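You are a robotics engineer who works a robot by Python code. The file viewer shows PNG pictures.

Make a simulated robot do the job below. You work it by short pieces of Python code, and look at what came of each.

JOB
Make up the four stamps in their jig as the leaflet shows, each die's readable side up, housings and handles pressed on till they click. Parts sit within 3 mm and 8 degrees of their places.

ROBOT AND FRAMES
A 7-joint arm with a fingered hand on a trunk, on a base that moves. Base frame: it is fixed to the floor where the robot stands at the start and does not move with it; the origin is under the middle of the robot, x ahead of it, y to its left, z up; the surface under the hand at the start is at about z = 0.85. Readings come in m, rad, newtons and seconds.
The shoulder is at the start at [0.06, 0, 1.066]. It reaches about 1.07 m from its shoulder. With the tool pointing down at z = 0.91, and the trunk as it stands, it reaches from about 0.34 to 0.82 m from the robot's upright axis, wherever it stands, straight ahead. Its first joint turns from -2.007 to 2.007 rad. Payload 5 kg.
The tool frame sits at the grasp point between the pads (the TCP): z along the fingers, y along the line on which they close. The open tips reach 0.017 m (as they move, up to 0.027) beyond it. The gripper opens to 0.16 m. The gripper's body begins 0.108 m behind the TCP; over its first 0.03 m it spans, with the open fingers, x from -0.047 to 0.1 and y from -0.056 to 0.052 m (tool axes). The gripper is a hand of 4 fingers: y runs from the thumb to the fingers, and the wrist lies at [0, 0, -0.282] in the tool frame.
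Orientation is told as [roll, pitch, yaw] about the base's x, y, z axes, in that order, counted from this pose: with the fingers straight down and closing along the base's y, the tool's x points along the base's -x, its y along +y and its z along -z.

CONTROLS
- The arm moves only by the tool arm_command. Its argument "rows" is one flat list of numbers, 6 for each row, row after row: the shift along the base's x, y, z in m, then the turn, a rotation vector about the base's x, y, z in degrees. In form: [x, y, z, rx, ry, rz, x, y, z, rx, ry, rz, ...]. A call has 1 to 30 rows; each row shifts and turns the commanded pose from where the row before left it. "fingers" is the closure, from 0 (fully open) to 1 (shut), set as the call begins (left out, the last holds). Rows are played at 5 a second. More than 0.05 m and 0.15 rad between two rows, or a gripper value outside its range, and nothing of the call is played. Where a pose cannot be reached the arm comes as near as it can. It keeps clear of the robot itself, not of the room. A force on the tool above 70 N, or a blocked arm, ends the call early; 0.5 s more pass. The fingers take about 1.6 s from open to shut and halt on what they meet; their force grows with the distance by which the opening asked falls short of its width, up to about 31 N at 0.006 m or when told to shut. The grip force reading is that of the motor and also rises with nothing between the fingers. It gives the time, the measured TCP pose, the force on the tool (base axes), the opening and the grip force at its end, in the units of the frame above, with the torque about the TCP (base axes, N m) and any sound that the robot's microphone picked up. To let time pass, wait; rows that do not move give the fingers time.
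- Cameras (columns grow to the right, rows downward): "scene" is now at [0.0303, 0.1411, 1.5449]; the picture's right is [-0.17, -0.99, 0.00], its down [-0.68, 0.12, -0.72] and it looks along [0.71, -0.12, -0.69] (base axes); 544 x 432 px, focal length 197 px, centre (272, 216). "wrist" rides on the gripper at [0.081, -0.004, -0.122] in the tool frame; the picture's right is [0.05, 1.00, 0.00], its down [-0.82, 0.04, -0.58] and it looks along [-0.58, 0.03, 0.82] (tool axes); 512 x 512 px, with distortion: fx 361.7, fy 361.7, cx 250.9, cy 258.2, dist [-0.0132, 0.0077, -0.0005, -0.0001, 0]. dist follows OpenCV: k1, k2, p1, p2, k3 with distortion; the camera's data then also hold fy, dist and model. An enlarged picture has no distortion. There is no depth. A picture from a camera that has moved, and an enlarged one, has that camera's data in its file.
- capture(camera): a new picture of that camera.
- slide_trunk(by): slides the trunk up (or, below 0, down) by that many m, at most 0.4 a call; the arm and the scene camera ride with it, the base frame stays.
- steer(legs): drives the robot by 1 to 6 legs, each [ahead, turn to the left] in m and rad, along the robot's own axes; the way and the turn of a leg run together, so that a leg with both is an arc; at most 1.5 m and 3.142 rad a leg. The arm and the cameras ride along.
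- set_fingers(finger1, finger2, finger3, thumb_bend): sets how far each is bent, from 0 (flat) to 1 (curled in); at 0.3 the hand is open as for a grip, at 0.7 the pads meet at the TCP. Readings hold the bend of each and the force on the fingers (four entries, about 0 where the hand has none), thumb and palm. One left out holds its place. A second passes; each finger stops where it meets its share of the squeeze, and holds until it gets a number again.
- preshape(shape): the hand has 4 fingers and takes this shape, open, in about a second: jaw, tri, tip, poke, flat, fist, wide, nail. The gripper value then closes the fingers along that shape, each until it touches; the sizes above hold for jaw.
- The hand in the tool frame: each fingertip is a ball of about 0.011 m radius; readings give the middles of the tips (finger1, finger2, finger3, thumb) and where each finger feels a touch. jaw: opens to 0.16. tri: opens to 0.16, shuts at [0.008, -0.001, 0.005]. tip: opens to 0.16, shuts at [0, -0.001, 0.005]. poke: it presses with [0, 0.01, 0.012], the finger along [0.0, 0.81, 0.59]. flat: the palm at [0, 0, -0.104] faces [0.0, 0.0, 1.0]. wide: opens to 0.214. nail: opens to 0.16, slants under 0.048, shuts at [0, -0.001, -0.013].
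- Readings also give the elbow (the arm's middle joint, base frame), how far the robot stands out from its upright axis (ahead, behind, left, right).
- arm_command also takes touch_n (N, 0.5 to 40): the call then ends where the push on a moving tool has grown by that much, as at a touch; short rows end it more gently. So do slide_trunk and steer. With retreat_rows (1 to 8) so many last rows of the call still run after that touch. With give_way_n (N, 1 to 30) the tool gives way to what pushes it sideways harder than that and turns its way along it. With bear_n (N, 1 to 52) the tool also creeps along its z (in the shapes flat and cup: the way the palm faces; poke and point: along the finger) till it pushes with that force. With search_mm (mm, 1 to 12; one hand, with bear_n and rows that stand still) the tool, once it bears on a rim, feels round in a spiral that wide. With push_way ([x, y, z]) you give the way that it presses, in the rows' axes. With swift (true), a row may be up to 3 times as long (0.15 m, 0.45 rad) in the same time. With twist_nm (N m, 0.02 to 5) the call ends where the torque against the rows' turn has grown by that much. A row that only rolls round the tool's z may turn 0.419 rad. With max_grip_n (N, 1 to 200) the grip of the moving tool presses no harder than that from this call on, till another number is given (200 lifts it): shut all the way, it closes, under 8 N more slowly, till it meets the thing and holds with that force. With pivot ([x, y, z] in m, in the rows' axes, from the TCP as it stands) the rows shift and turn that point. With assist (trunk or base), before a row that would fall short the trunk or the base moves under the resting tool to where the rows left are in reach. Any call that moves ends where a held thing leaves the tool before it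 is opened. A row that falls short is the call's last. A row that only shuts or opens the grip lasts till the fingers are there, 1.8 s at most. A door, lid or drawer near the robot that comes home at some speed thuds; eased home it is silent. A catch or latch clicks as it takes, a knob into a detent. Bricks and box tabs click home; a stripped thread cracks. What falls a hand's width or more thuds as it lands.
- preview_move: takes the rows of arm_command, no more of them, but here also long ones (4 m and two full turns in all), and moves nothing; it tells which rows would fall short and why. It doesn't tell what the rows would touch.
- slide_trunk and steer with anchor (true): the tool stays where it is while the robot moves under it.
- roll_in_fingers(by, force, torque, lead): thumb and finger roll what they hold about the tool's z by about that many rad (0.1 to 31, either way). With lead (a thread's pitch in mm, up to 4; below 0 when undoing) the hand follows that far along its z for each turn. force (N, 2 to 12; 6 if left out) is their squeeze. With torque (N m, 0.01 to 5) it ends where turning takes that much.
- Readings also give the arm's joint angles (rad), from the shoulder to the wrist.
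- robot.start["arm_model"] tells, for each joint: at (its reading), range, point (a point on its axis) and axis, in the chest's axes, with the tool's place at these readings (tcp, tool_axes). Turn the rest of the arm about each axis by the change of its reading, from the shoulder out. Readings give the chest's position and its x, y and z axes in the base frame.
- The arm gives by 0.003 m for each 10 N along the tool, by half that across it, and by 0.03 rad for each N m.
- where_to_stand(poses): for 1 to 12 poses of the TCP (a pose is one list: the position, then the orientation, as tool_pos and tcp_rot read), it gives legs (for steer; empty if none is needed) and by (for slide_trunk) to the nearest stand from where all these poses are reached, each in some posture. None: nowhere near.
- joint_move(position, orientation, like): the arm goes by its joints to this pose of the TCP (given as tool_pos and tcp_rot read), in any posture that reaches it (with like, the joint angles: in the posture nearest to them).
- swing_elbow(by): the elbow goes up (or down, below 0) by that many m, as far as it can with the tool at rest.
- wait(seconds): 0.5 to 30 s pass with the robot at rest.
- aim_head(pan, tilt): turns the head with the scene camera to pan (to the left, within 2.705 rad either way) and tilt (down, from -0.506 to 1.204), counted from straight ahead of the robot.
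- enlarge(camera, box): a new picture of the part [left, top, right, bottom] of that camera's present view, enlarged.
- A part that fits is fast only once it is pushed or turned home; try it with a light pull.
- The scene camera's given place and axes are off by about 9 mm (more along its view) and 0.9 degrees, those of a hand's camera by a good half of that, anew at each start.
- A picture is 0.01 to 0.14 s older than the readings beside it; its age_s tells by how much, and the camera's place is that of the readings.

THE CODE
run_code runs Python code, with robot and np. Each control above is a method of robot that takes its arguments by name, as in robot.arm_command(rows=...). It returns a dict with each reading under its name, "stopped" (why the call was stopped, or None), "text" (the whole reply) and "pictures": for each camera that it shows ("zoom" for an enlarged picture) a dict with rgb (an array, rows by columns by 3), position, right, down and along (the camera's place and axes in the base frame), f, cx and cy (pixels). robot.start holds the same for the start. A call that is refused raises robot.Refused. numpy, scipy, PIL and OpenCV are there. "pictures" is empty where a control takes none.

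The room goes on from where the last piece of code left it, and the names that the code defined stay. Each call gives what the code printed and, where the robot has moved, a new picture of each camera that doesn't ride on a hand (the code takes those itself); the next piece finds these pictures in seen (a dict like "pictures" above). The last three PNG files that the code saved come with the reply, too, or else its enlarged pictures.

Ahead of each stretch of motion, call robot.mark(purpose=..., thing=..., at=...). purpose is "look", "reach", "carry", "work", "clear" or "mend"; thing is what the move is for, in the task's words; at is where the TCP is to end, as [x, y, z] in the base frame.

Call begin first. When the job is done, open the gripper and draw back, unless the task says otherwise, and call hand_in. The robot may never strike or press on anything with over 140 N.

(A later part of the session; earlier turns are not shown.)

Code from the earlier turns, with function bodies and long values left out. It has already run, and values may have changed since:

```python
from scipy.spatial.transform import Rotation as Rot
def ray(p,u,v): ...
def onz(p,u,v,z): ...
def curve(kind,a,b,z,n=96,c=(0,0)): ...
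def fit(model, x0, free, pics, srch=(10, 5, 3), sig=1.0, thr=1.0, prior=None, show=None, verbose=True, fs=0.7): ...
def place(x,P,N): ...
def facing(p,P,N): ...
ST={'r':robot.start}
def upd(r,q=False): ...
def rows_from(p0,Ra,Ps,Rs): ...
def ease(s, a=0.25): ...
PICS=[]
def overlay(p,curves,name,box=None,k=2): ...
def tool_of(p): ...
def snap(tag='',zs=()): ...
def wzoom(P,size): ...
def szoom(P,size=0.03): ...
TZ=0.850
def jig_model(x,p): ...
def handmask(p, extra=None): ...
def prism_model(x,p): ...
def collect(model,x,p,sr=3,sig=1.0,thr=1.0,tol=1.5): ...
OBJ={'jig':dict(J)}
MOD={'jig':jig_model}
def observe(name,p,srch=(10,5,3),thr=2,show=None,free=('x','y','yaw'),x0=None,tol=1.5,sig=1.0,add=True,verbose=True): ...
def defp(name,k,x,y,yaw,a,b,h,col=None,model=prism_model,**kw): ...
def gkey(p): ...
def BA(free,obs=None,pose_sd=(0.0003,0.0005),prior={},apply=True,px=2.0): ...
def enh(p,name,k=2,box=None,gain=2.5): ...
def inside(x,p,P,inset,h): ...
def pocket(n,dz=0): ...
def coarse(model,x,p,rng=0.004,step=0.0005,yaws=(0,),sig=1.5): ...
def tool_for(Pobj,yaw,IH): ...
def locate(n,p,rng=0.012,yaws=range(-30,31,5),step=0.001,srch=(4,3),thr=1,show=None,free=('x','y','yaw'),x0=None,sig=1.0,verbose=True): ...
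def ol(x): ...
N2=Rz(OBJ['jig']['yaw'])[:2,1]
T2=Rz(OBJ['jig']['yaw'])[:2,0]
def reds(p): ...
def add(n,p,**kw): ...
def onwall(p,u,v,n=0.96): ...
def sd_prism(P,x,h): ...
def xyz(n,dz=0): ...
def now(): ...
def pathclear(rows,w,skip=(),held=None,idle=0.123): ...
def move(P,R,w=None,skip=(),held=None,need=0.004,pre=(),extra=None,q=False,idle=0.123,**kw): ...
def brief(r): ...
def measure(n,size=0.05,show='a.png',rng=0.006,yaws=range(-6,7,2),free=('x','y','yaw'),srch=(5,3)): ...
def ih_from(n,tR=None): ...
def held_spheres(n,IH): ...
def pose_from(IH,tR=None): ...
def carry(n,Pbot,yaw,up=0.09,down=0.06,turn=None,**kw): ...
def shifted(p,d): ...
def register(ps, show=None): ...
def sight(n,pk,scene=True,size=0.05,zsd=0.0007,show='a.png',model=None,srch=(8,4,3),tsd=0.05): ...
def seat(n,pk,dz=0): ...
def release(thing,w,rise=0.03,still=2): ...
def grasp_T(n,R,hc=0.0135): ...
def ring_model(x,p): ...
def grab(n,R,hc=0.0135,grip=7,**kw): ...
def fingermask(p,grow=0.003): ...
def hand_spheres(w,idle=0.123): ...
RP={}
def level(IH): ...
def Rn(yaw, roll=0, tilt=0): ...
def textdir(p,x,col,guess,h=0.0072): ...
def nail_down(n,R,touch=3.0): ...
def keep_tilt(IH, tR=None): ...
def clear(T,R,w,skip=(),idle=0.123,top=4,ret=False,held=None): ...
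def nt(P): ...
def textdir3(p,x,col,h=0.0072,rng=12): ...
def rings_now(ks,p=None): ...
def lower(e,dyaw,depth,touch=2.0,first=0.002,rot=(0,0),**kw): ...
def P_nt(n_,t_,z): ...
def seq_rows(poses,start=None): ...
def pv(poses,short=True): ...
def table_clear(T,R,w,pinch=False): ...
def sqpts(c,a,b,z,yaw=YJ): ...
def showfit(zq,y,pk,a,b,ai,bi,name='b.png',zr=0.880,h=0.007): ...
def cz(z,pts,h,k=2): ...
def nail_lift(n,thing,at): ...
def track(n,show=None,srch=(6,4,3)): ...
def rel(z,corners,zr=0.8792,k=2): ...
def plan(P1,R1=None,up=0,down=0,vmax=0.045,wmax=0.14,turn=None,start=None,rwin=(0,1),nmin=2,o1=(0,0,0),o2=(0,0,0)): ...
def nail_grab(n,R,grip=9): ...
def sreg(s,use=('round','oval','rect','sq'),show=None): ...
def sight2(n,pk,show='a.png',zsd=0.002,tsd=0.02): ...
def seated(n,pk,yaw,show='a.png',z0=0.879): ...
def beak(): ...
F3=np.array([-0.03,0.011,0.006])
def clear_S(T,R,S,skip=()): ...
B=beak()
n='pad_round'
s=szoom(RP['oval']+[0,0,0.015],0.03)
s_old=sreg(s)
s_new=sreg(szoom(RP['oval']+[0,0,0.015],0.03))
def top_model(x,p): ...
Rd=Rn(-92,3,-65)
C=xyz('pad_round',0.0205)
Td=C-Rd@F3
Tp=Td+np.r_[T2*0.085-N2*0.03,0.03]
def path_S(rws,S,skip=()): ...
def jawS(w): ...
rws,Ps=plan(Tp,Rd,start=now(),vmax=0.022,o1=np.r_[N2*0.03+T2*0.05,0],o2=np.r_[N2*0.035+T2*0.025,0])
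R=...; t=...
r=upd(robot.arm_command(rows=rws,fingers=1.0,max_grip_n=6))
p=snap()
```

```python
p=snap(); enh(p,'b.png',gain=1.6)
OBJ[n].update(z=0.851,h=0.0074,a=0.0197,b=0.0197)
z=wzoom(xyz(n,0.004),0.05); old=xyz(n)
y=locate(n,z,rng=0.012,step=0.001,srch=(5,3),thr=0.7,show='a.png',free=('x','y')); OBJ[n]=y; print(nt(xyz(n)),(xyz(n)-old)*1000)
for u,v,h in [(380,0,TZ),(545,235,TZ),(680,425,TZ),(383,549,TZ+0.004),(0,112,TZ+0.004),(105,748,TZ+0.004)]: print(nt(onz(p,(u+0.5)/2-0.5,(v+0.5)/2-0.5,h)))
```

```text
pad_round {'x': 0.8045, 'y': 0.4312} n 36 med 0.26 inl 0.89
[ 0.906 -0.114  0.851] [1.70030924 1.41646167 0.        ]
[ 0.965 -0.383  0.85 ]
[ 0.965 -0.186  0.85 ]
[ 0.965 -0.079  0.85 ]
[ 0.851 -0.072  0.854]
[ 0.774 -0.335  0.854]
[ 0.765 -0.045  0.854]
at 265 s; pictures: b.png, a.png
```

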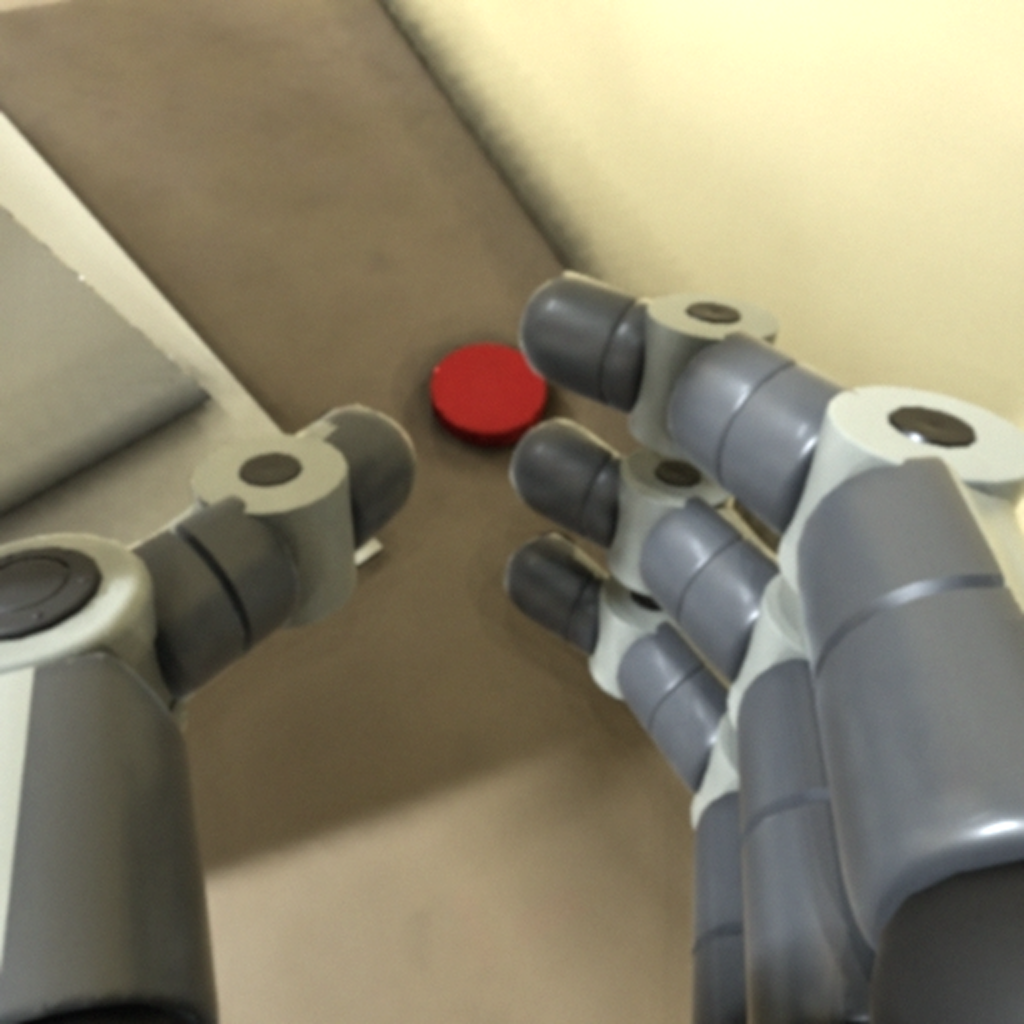

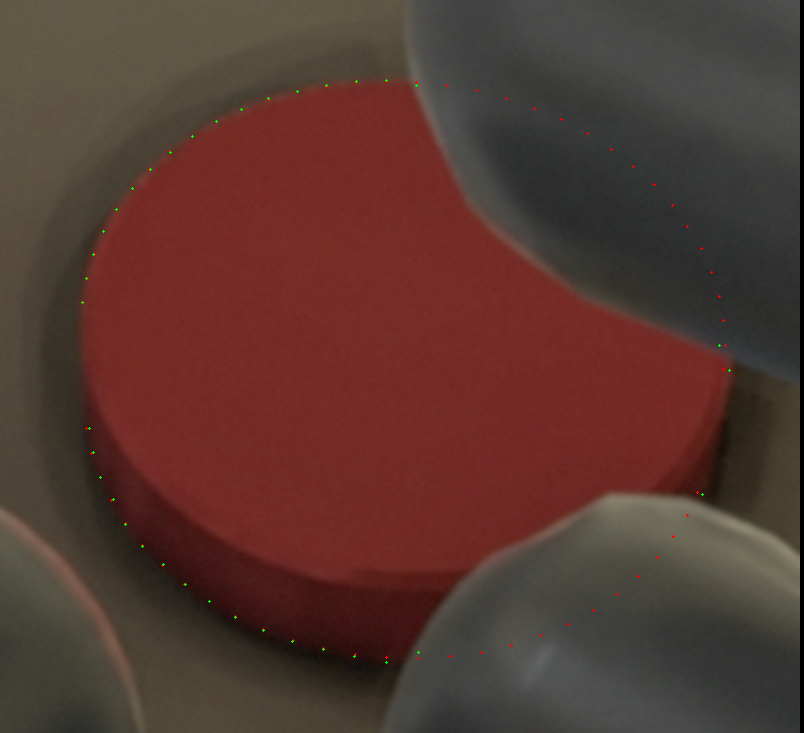

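```python
t,R=tool_of(p)
def ontool(p,u,v,xp):
    o,d=ray(p,(u+0.5)/2-0.5,(v+0.5)/2-0.5); o=R.T@(o-t); d=R.T@d; return (o+d*(xp-o[0])/d[0]).round(4)
print('f1 ball',ontool(p,572,330,0.03),'f1 distal hub',ontool(p,714,313,0.0415),'f1 mid hub',ontool(p,932,426,0.0425),'hub edge',ontool(p,776,325,0.0415),ontool(p,828,400,0.0425))
print('thumb ball',ontool(p,360,462,0.0),'distal',ontool(p,271,469,0.0135),'mid',ontool(p,25,592,0.015))
```

```text
f1 ball [0.03   0.0154 0.0099] f1 distal hub [ 0.0415  0.0351 -0.0103] f1 mid hub [ 0.0425  0.051  -0.0485] hub edge [ 0.0415  0.0438 -0.0145] [ 0.0425  0.0408 -0.0426]
thumb ball [ 0.     -0.0265  0.0083] distal [ 0.0135 -0.037  -0.0169] mid [ 0.015  -0.0602 -0.0511]
at 265 s; pictures: none, as the robot has not moved
```

```python
C=np.r_[xyz(n)[:2]-T2*0.003-N2*0.002,TZ+0.0095+0.011]; Td=C-Rd@F3
print(clear_S(Td,Rd,B,skip=[n]))
robot.mark(purpose='reach',thing='red pad behind the leaflet',at=Td.tolist())
rws,Ps=plan(Td+[0,0,0.008],Rd,start=now(),vmax=0.018,down=0.008); 
r=upd(robot.arm_command(rows=rws,fingers=1.0,max_grip_n=8)); print(r['fingertips'])
t,R=now(); F3=np.array(r['fingertips'][2]); print('tip over pad mm',((t+R@F3-C)*1000).round(1))
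p=snap(); enh(p,'a.png',gain=1.8)
```

```text
[('table', 9), ('block', 19), ('wall', 20), ('leaflet', 31), ('stand', 44)]
time_s=267.3 tool_pos=[0.7904, 0.4422, 0.908] tcp_rot=[0.047, 1.135, -1.609] ft_force=[-0.7, -0.8, -0.3] width=0.0 finger_force=8.3 finger forces=[0.0, 0.1, 0.0, 0.0, 0.0, 0.0]  
[[0.0293, 0.0034, 0.0044], [-0.0006, 0.0075, 0.0066], [-0.0298, 0.0023, 0.0048], [0.0, -0.0098, 0.003]]
tip over pad mm [-8.6 -0.4  8.8]
at 267 s; pictures: scene, a.png
```

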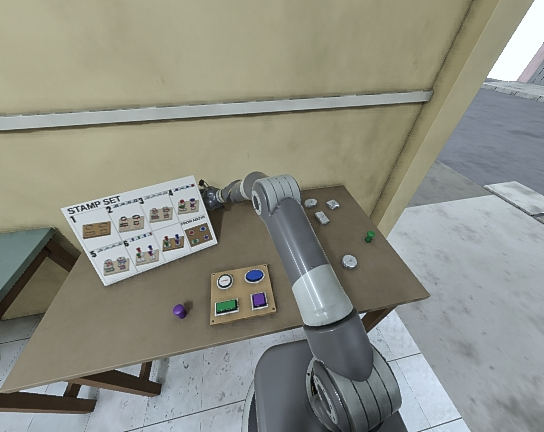

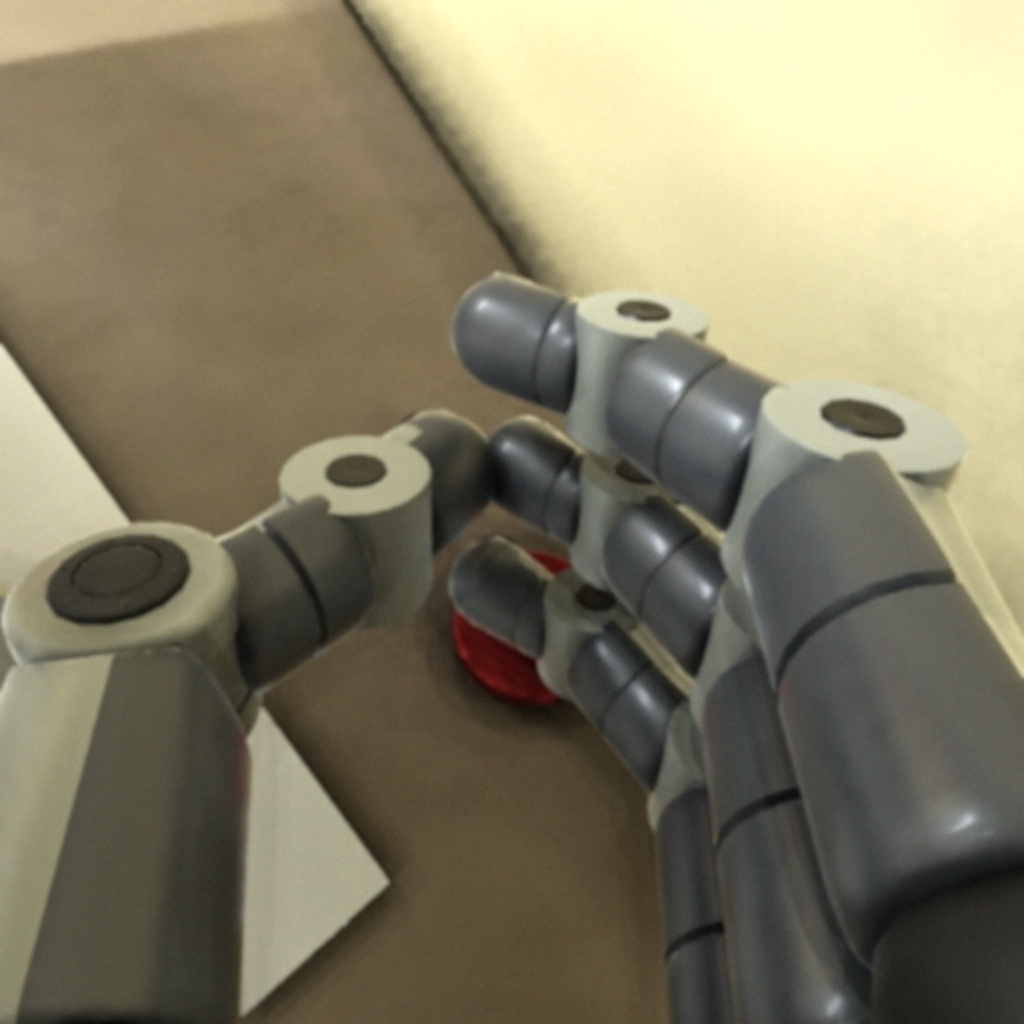

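```python
rws=[0.005,0.0003,-0.002,0,0,0, 0.0035,0.0002,-0.003,0,0,0]+[0,0,-0.0015,0,0,0]*5
r=upd(robot.arm_command(rows=rws,touch_n=2.5)); t,R=now(); print('tip over pad mm',((t+R@F3-C)*1000).round(1))
p=snap(); enh(p,'a.png',gain=1.8)
```

```text
time_s=269.4 tool_pos=[0.7991, 0.4439, 0.8988] tcp_rot=[0.05, 1.135, -1.608] ft_force=[0.3, -0.1, 1.6] width=0.0 finger_force=8.3 finger forces=[0.0, 0.0, 1.2, 0.1, 0.0, 0.1] STOP: stopped in row 7: the force on the tool changed by as much as was aske
   > touch: [-, -, [-0.0372, 0.0004, 0.0172], -]
tip over pad mm [ 0.   0.8 -0.1]
at 269 s; pictures: scene, a.png
```

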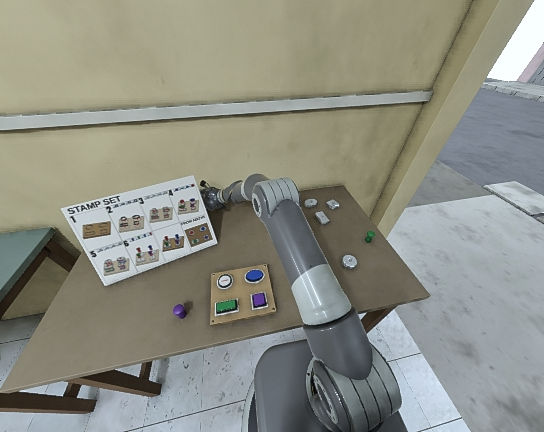

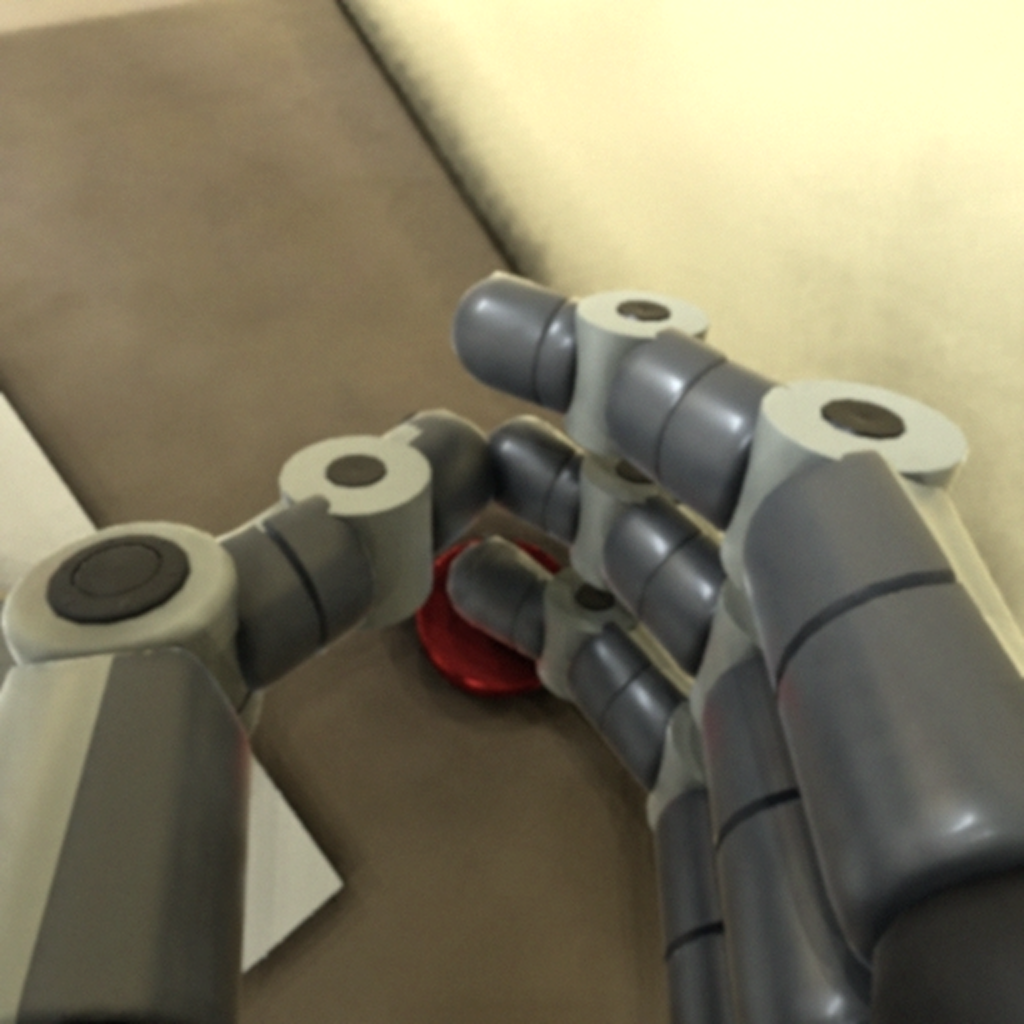

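```python
robot.mark(purpose='work',thing='red pad, sliding it out from behind the leaflet',at=P_nt(0.80,0.04,0.899).tolist())
d=np.r_[T2*0.005-N2*0.0008,0]
r=upd(robot.arm_command(rows=[0]*6+[float(v) for v in [*d,0,0,0]*3],bear_n=3,push_way=[0,0,-1])); t,R=now(); print('tip',nt(t+R@F3))
p=snap(); enh(p,'a.png',gain=1.8)
```

```text
time_s=270.6 tool_pos=[0.8015, 0.4282, 0.8981] tcp_rot=[0.049, 1.138, -1.609] ft_force=[0.8, 1.1, 3.0] width=0.0 finger_force=7.8 finger forces=[0.1, 0.0, 3.3, 0.1, 0.1, 0.0]  
   > touch: [-, -, [-0.0363, -0.0005, 0.0166], -]
tip [ 0.901 -0.103  0.87 ]
at 271 s; pictures: scene, a.png
```

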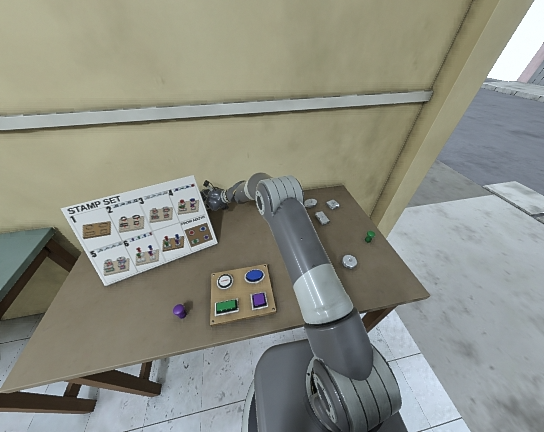

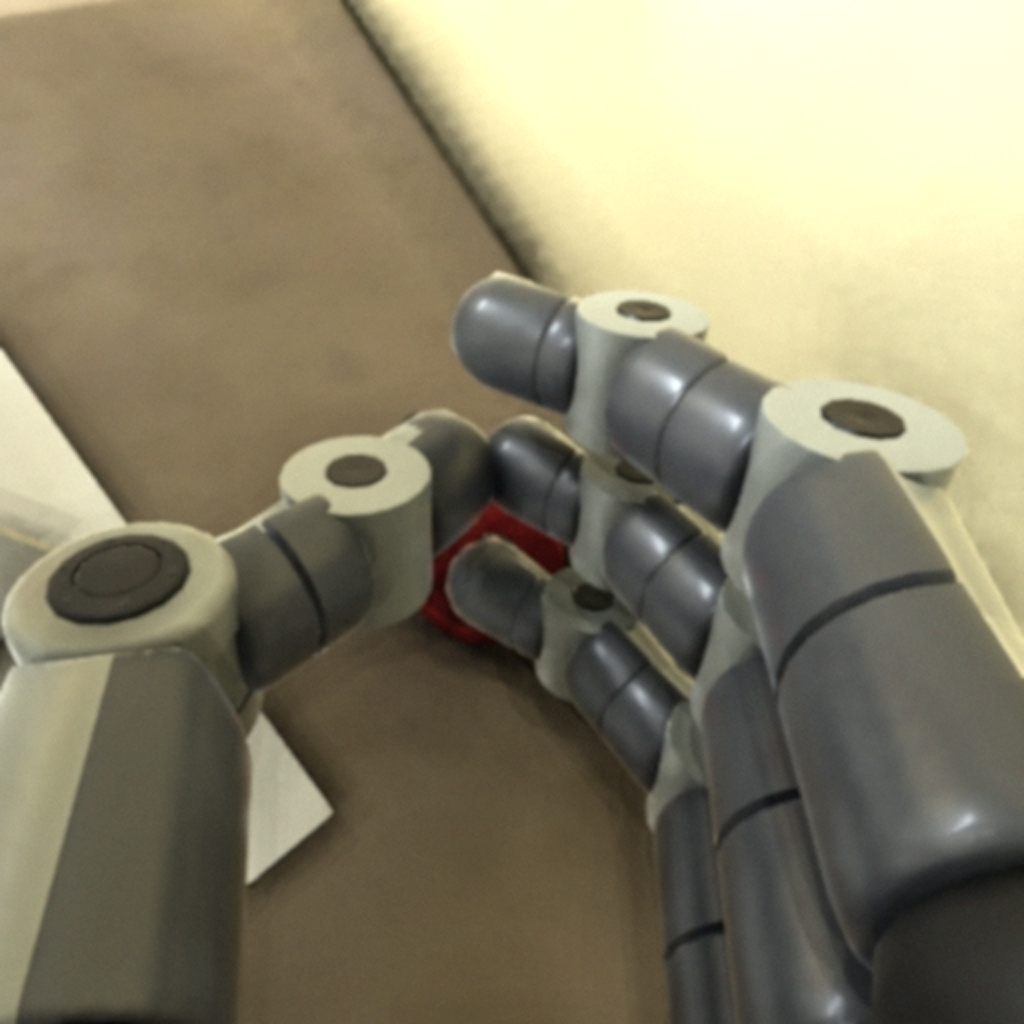

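```python
overlay(p,[place(OBJ[n],*curve('e',0.0197,0.0197,0.0074,48))[0],place(OBJ[n],*curve('e',0.0197,0.0197,0.0,48))[0]],'a.png',box=(300,400,700,750),k=2)
u=np.r_[T2*np.cos(np.radians(18))-N2*np.sin(np.radians(18)),0]
C=xyz(n)*[1,1,0]-u*0.0205+[0,0,TZ+0.0095+0.0105]; Td=C-Rd@F3
B=jawS(-0.012)
print(nt(C),nt(Td),clear_S(Td,Rd,B,skip=[n]))
S=B; P=S[:,:3]@Rd.T+Td; dd=sd_prism(P,OBJ['block'],0.2)-S[:,3]; print(S[dd.argmin()],nt(P[dd.argmin()]))
print([nt(onz(PICS[-4],(u_+0.5)/2-0.5,(v_+0.5)/2-0.5,TZ+0.004)) for u_,v_ in [(208,398),(0,512)]])
```

```text
[ 0.912 -0.134  0.87 ] [ 0.913 -0.142  0.899] [('wall', 6), ('table', 8), ('block', 18), ('leaflet', 40), ('stand', 50)]
[ 0.      -0.04948 -0.055    0.016  ] [ 0.846 -0.119  0.921]
[array([ 0.857, -0.209,  0.854]), array([ 0.799, -0.192,  0.854])]
at 271 s; pictures: a.png
```

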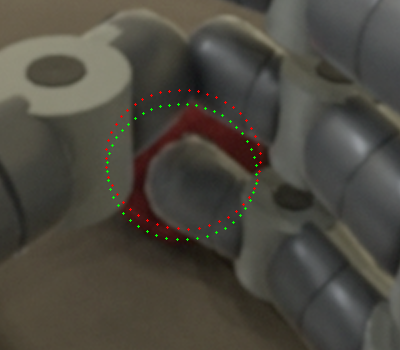

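```python
robot.mark(purpose='mend',thing='red pad, new fingertip hold on its far edge',at=Td.tolist())
t,R=now(); e=Td-t
rws=[e[0]*0.1,e[1]*0.1,0.003,0,0,0, e[0]*0.4,e[1]*0.4,0.001,0,0,0, e[0]*0.4,e[1]*0.4,0,0,0,0, e[0]*0.1,e[1]*0.1,-0.0005,0,0,0]
r=upd(robot.arm_command(rows=[float(v) for v in rws]))
r=upd(robot.arm_command(rows=[0,0,-0.0015,0,0,0]*5,touch_n=2.5)); t,R=now(); print('tip',nt(t+R@F3),((t+R@F3-C)*1000).round(1))
p=snap(); enh(p,'a.png',gain=1.8)
```

```text
time_s=271.9 tool_pos=[0.8019, 0.4609, 0.8992] tcp_rot=[0.045, 1.135, -1.608] ft_force=[0.1, 0.1, 0.4] width=0.0 finger_force=7.5 finger forces=[0.1, 0.0, 0.0, 0.0, 0.1, 0.0]  
time_s=273.4 tool_pos=[0.7998, 0.4598, 0.8987] tcp_rot=[0.047, 1.135, -1.608] ft_force=[0.5, -0.1, 2.0] width=0.0 finger_force=8.1 finger forces=[0.0, 0.0, 1.6, 0.1, 0.0, 0.1] STOP: stopped in row 5: the force on the tool changed by as much as was aske
   > touch: [-, -, [-0.0394, 0.0024, 0.0075], -]
tip [ 0.911 -0.133  0.87 ] [-0.2 -0.8 -0.5]
at 274 s; pictures: scene, a.png
```

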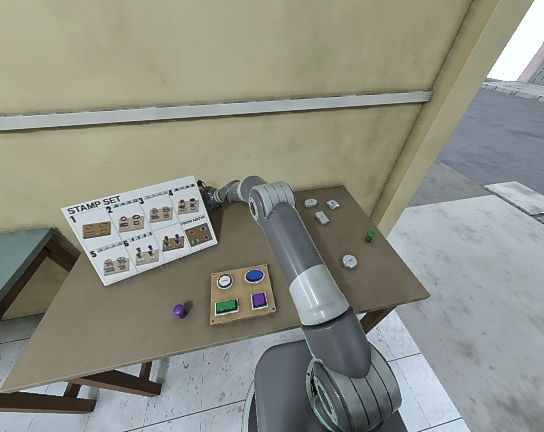

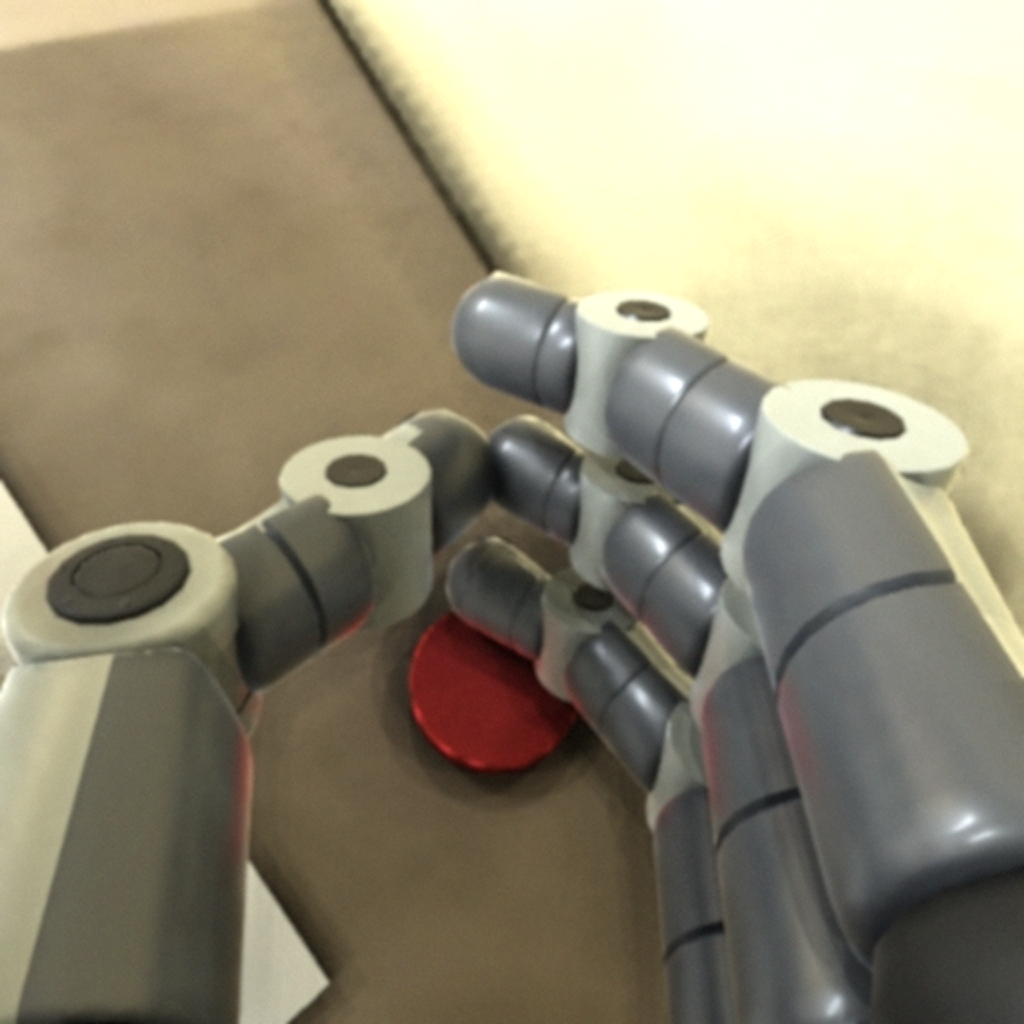

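```python
robot.mark(purpose='work',thing='red pad, sliding it out from behind the leaflet',at=P_nt(0.80,0.03,0.899).tolist())
rws=[]
for k in (0.002,0.005,0.007,0.007): rws+=[*(u*k),0,0,0]
r=upd(robot.arm_command(rows=[float(v) for v in rws],bear_n=2.5,push_way=[0,0,-1])); t,R=now(); print('tip',nt(t+R@F3))
p=snap(); enh(p,'a.png',gain=1.8)
```

```text
time_s=274.8 tool_pos=[0.804, 0.4394, 0.898] tcp_rot=[0.046, 1.138, -1.608] ft_force=[0.1, 1.6, 2.7] width=0.0 finger_force=8.9 finger forces=[0.1, 0.0, 2.7, 0.0, 0.1, 0.1]  
   > touch: [-, -, [-0.0395, 0.0015, 0.0081], -]
tip [ 0.907 -0.113  0.869]
at 275 s; pictures: scene, a.png
```

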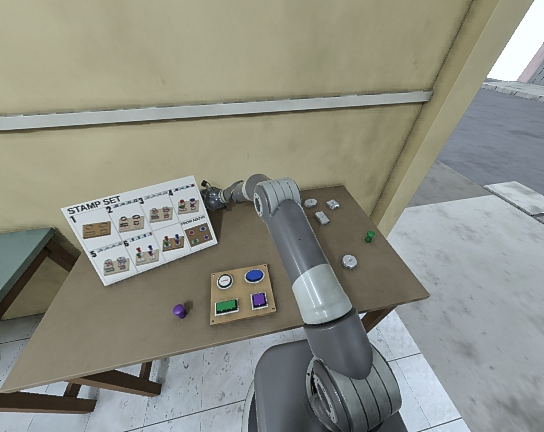

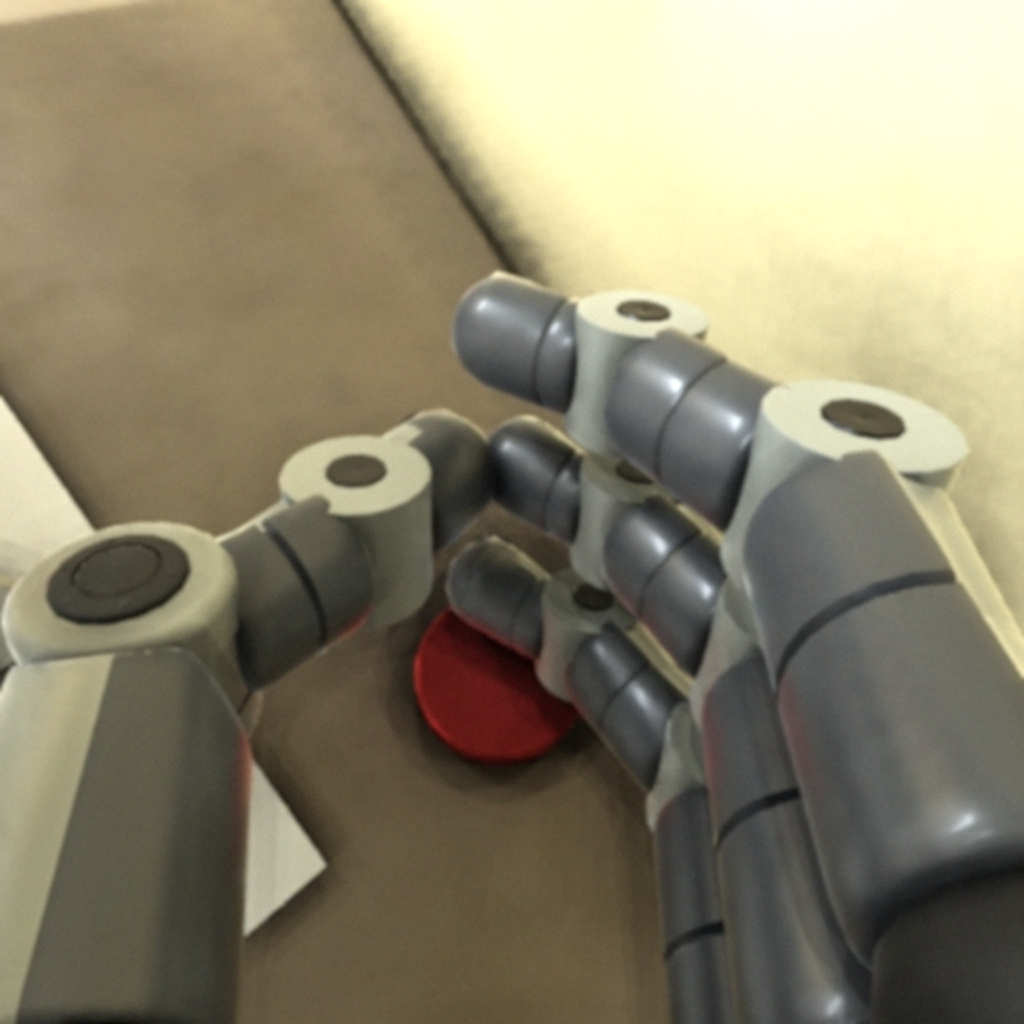

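```python
def drag(pts,step=0.012):
    pts=np.array(pts); L=np.r_[0,np.cumsum(np.linalg.norm(np.diff(pts,axis=0),axis=1))]; k=int(np.ceil(L[-1]/step/0.8))
    s=ease(np.arange(1,k+1)/k,0.2)*L[-1]; P=np.stack([np.interp(s,L,pts[:,i]) for i in range(2)],1); D=np.diff(np.r_[pts[:1],P],axis=0)
    return [float(v) for d in D for v in [*(d[0]*N2+d[1]*T2),0,0,0,0]]
rws=drag([(0.907,-0.113),(0.897,-0.08),(0.880,-0.045)])
path_S(rws[:6]+[float(v) for v in np.reshape(rws[6:],(-1,6)).sum(0)],B,skip=[n])
r=upd(robot.arm_command(rows=rws,bear_n=2.5,push_way=[0,0,-1])); t,R=now(); print('tip',nt(t+R@F3))
p=snap(); enh(p,'a.png',gain=1.8)
```

```text
[ 0.906 -0.118  0.898] [('table', 7), ('wall', 12), ('block', 36)]
[ 0.881 -0.054  0.898] [('table', 7), ('stand', 31), ('wall', 38)]
time_s=276.8 tool_pos=[0.8035, 0.366, 0.897] tcp_rot=[0.048, 1.139, -1.608] ft_force=[0.7, 1.3, 2.4] width=0.0 finger_force=7.1 finger forces=[0.0, 0.0, 2.6, 0.1, 0.0, 0.1]  
   > touch: [-, -, [-0.0395, 0.0024, 0.0077], -]
tip [ 0.88  -0.045  0.869]
at 277 s; pictures: scene, a.png
```

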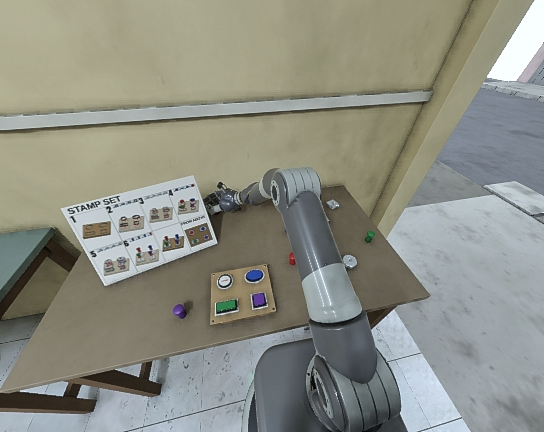

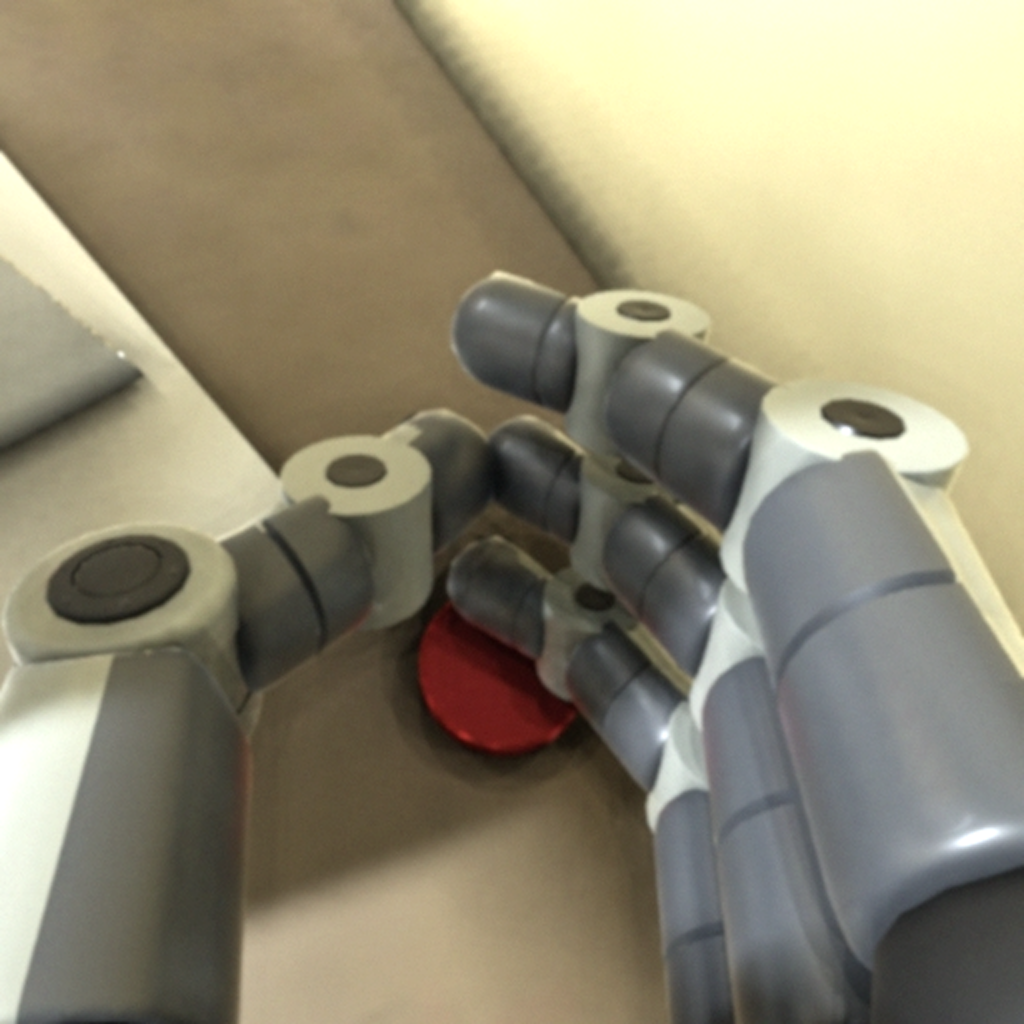

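```python
sh=ST['r']['shape']; ST['r']['shape']='nail'; ff=ST['r']['finger_force']; ST['r']['finger_force']=0
for ps in (-90,-100,-110): clear(P_nt(0.79,0.07,0.85),Rn(ps,1.5,0),0.048,skip=[n]); clear(P_nt(0.79,0.08,0.93),Rn(ps,1.5,0),0.16,skip=[n])
ST['r']['shape']=sh; ST['r']['finger_force']=ff
rws=drag([(0.880,-0.045),(0.862,-0.014),(0.83,0.022),(0.795,0.057)],step=0.014)
path_S(rws[:6]+[float(v) for v in np.reshape(rws[6:],(-1,6)).sum(0)],B,skip=[n])
r=upd(robot.arm_command(rows=rws,bear_n=2.5,push_way=[0,0,-1])); t,R=now(); print('tip',nt(t+R@F3))
p=snap(); enh(p,'a.png',gain=1.5)
```

```text
clear: wall 35, leaflet 44, stand 67, block 102
clear: wall 35, leaflet 36, stand 97, block 111
clear: wall 40, leaflet 48, stand 59, block 111
clear: wall 40, leaflet 46, stand 90, block 121
clear: leaflet 40, wall 48, stand 53, block 123
clear: leaflet 35, wall 48, stand 86, block 111
[ 0.879 -0.051  0.898] [('table', 7), ('stand', 32), ('wall', 40)]
[0.796 0.048 0.898] [('table', 7), ('handle blue', 54), ('stand', 86)]
time_s=279.5 tool_pos=[0.7601, 0.2396, 0.8987] tcp_rot=[0.057, 1.138, -1.604] ft_force=[0.4, 0.2, 1.2] width=0.0 finger_force=8.4 finger forces=[0.0, 0.1, 1.4, 0.1, 0.0, 0.0]  
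   > touch: [-, -, [-0.039, 0.0038, 0.0097], -]
tip [0.794 0.058 0.869]
at 280 s; pictures: scene, a.png
```

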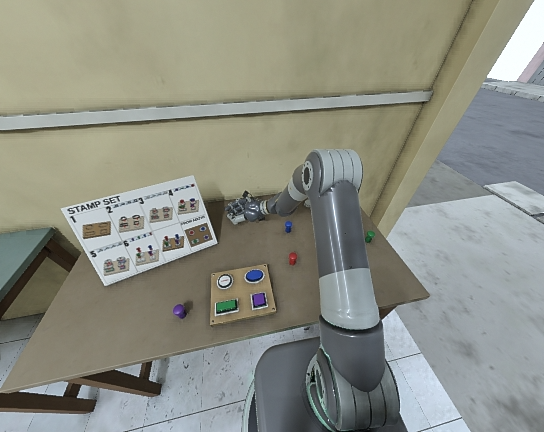

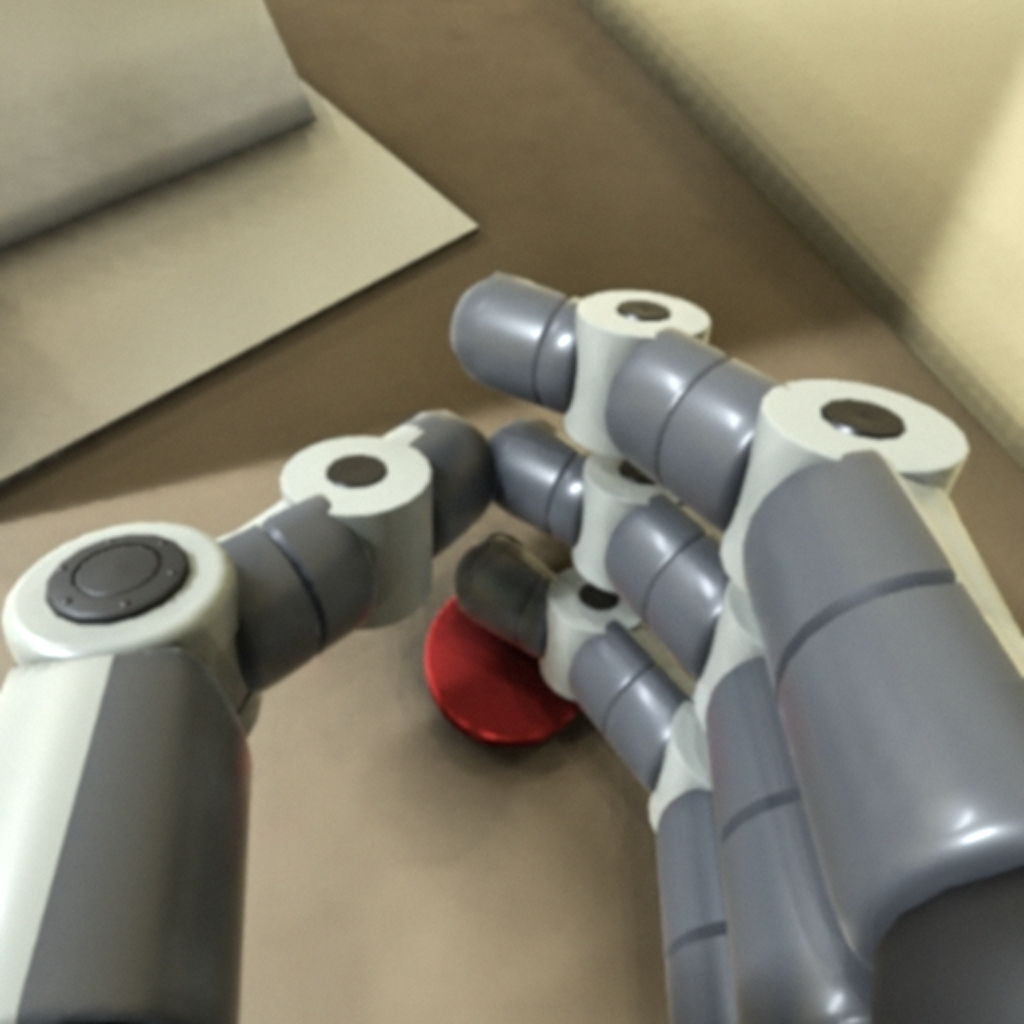

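```python
pc=onz(p,(505+0.5)/2-0.5,(668+0.5)/2-0.5,TZ+0.0085); OBJ[n].update(x=pc[0],y=pc[1]); print(nt(pc))
Rg=Rn(-95,1.5,0)
robot.mark(purpose='reach',thing='red pad',at=xyz(n).tolist())
t,R=now(); rws,Ps=plan(xyz(n,0.065)+np.r_[T2*0.008,0],Rg,start=(t+[0,0,0.005],R),up=0.015,rwin=(0.05,1))
rws=[0,0,0.005,0,0,0]+rws
path_S(rws,B,skip=[n]); print(robot.preview_move(rows=rws)['text'][:40])
r=upd(robot.arm_command(rows=rws))
r=upd(robot.preshape(shape='nail'))
y=measure(n,size=0.06,rng=0.008,free=('x','y'))
r=move(xyz(n,0.020),Rg,w=0.047,skip=[n],vmax=0.007,need=0.01)
y=measure(n,size=0.05,free=('x','y')); enh(ST['z'],'b.png',gain=1.3)
yy=fit(MOD[n],OBJ[n],['x','y','a','b'],[ST['z']],srch=(5,3),thr=0.7)
```

```text
[0.789 0.075 0.858]
[0.794 0.049 0.903] [('table', 13), ('handle blue', 60), ('stand', 89)]
[0.794 0.05  0.906] [('table', 16), ('handle blue', 69), ('leaflet', 89)]
[0.794 0.051 0.909] [('table', 19), ('handle blue', 88), ('leaflet', 89)]
[0.794 0.053 0.911] [('table', 23), ('leaflet', 89), ('stand', 96)]
[0.793 0.057 0.913] [('table', 27), ('leaflet', 91), ('stand', 99)]
[0.793 0.061 0.914] [('table', 30), ('leaflet', 92), ('stand', 103)]
[0.792 0.065 0.914] [('table', 33), ('leaflet', 88), ('stand', 106)]
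[0.791 0.07  0.914] [('table', 37), ('leaflet', 76), ('stand', 107)]
[0.79  0.075 0.914] [('table', 40), ('leaflet', 64), ('wall', 106)]
[0.79  0.079 0.915] [('table', 44), ('leaflet', 55), ('wall', 103)]
[0.789 0.082 0.916] [('table', 48), ('leaflet', 49), ('wall', 101)]
[0.789 0.083 0.916] [('leaflet', 47), ('table', 49), ('wall', 101)]
every row is in reach
fingertips at the 
time_s=282.5 tool_pos=[0.7655, 0.2078, 0.9147] tcp_rot=[0.025, -0.008, -1.664] ft_force=[0.6, -0.7, 0.2] width=0.0 finger_force=7.4 finger forces=[0.0, 0.0, 0.0, 0.0, 0.1, 0.0]  
time_s=283.4 tool_pos=[0.7657, 0.2075, 0.9147] tcp_rot=[0.025, -0.006, -1.664] ft_force=[0.2, 0.0, -0.7] width=0.1591 finger_force=0.0 finger forces=[0.0, 0.0, 0.1, 0.1, 0.0, 0.0]  
pad_round {'x': 0.7655, 'y': 0.2188} n 61 med 0.43 inl 0.98
  shift mm [2.  5.8] deg 0.0
9 rows, path clear: wall 34, leaflet 42, stand 72
time_s=285.7 tool_pos=[0.7666, 0.2179, 0.8717] tcp_rot=[0.023, 0.001, -1.655] ft_force=[-0.2, 0.7, -0.2] width=0.0495 finger_force=1.5 finger forces=[0.0, 0.0, 0.1, 0.0, 0.0, 0.1]  
pad_round {'x': 0.7647, 'y': 0.218} n 62 med 0.5 inl 0.98
  shift mm [-0.4 -0.8] deg 0.0
{'x': 0.7647, 'y': 0.2179, 'a': 0.0198, 'b': 0.0198} n 62 med 0.17 inl 1.0
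at 286 s; pictures: scene, a.png, b.png
```

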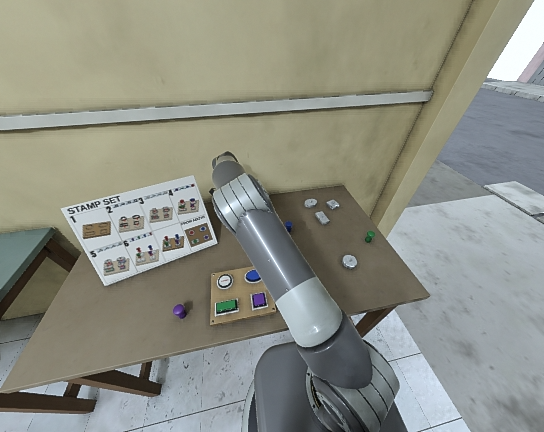

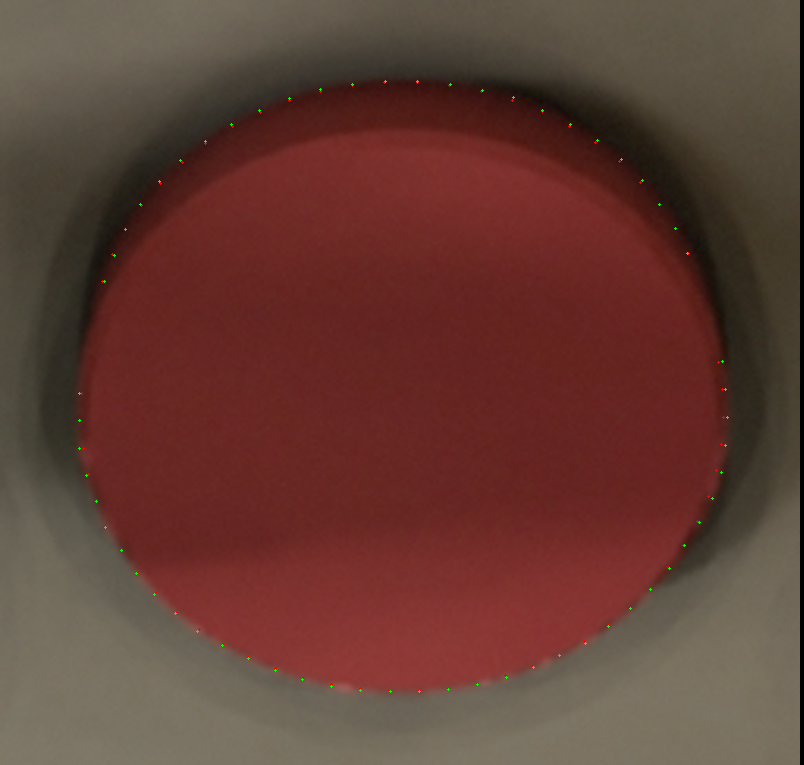

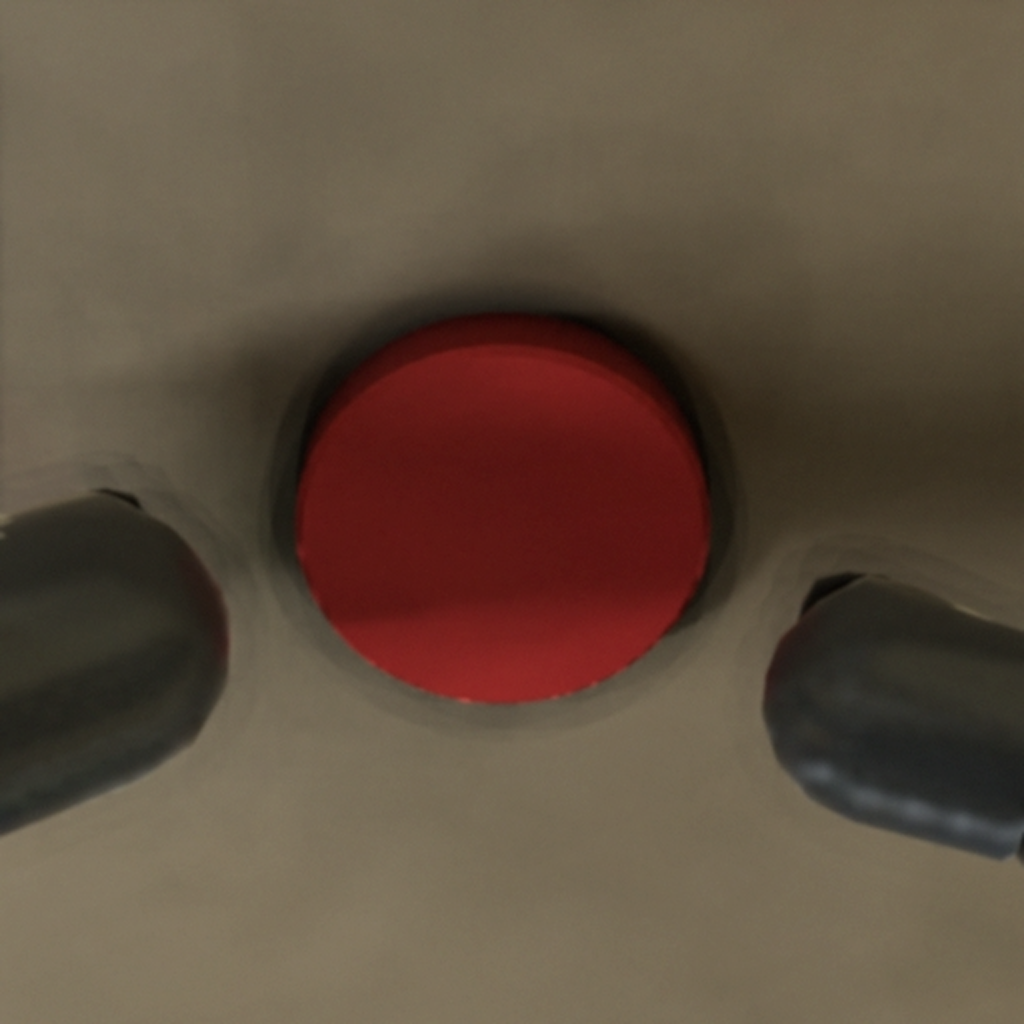

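```python
OBJ[n].update(a=0.0198,b=0.0198)
nail_grab(n,Rg)
ft=ST['r']['fingertips']; print('centre gap less width',round(ft[1][1]-ft[3][1]-2*OBJ[n]['b'],4))
y=nail_lift(n,'red pad',np.r_[RP['round'][:2],0.881])
```

```text
time_s=288.1 tool_pos=[0.7669, 0.2167, 0.8507] tcp_rot=[0.028, 0.004, -1.66] ft_force=[-0.8, 0.1, 1.2] width=0.048 finger_force=0.0 finger forces=[0.0, 0.0, 0.0, 0.1, 1.3, 0.0] STOP: stopped in row 9: the force on the tool changed by as much as was aske
   > touch: [-, -, -, [-0.0005, -0.0367, -0.0017]]
time_s=288.9 tool_pos=[0.7672, 0.2171, 0.8503] tcp_rot=[0.027, 0.005, -1.659] ft_force=[0.6, 0.1, 3.8] width=0.048 finger_force=0.1 finger forces=[0.0, 0.1, 0.1, 0.0, 3.9, 0.2]  
   > mean force: [-0.15, -0.14, 2.25]
   > touch: [-, -, -, [0.0003, -0.0356, -0.0017]]
at [ 1.7 -0.9 -0.5]
time_s=290.9 tool_pos=[0.767, 0.2178, 0.851] tcp_rot=[0.04, 0.004, -1.659] ft_force=[1.2, -0.1, 3.5] width=0.0332 finger_force=5.0 finger forces=[1.4, 3.5, 1.3, 0.1, 3.9, 0.0]  
   > mean force: [0.44, -0.22, 3.73]
   > touch: [[0.0297, 0.11, 0.0051], [-0.0007, 0.0194, -0.0074], [-0.0298, 0.1102, 0.005], [0.0003, -0.0213, -0.0086]]
at [ 1.9 -1.3 -0.7] [[0.0296, 0.111, -0.0048], [0.0001, 0.0258, -0.0123], [-0.0303, 0.1123, -0.005], [0.0003, -0.031, -0.0129]]
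{'x': 0.7657, 'y': 0.2155, 'z': 0.8502, 'rx': -0.0032, 'ry': -0.0169} n 51 med 0.13 inl 1.0
in hand [-0.1 -1.4 -0.7] rot [-0.1  1.3 95. ]
centre gap less width 0.0172
time_s=292.1 tool_pos=[0.7656, 0.2172, 0.8628] tcp_rot=[0.029, 0.004, -1.659] ft_force=[0.0, 0.7, -0.3] width=0.0331 finger_force=4.9 finger forces=[0.0, 3.4, 0.0, 0.0, 3.5, 0.1]  
   > touch: [-, [-0.0014, 0.019, -0.0074], -, [0.0012, -0.0218, -0.0094]]
[[0.0301, 0.1086, -0.0041], [0.0001, 0.0258, -0.0123], [-0.0301, 0.1117, -0.0039], [0.0003, -0.031, -0.0129]]
{'x': 0.7645, 'y': 0.2158, 'z': 0.8635, 'rx': -0.0037, 'ry': -0.0199} n 50 med 0.1 inl 1.0
in hand [ 0.2 -1.3 -0.8] rot [-0.3  0.6 95. ]
at 292 s; pictures: scene, b.png, a.png
```

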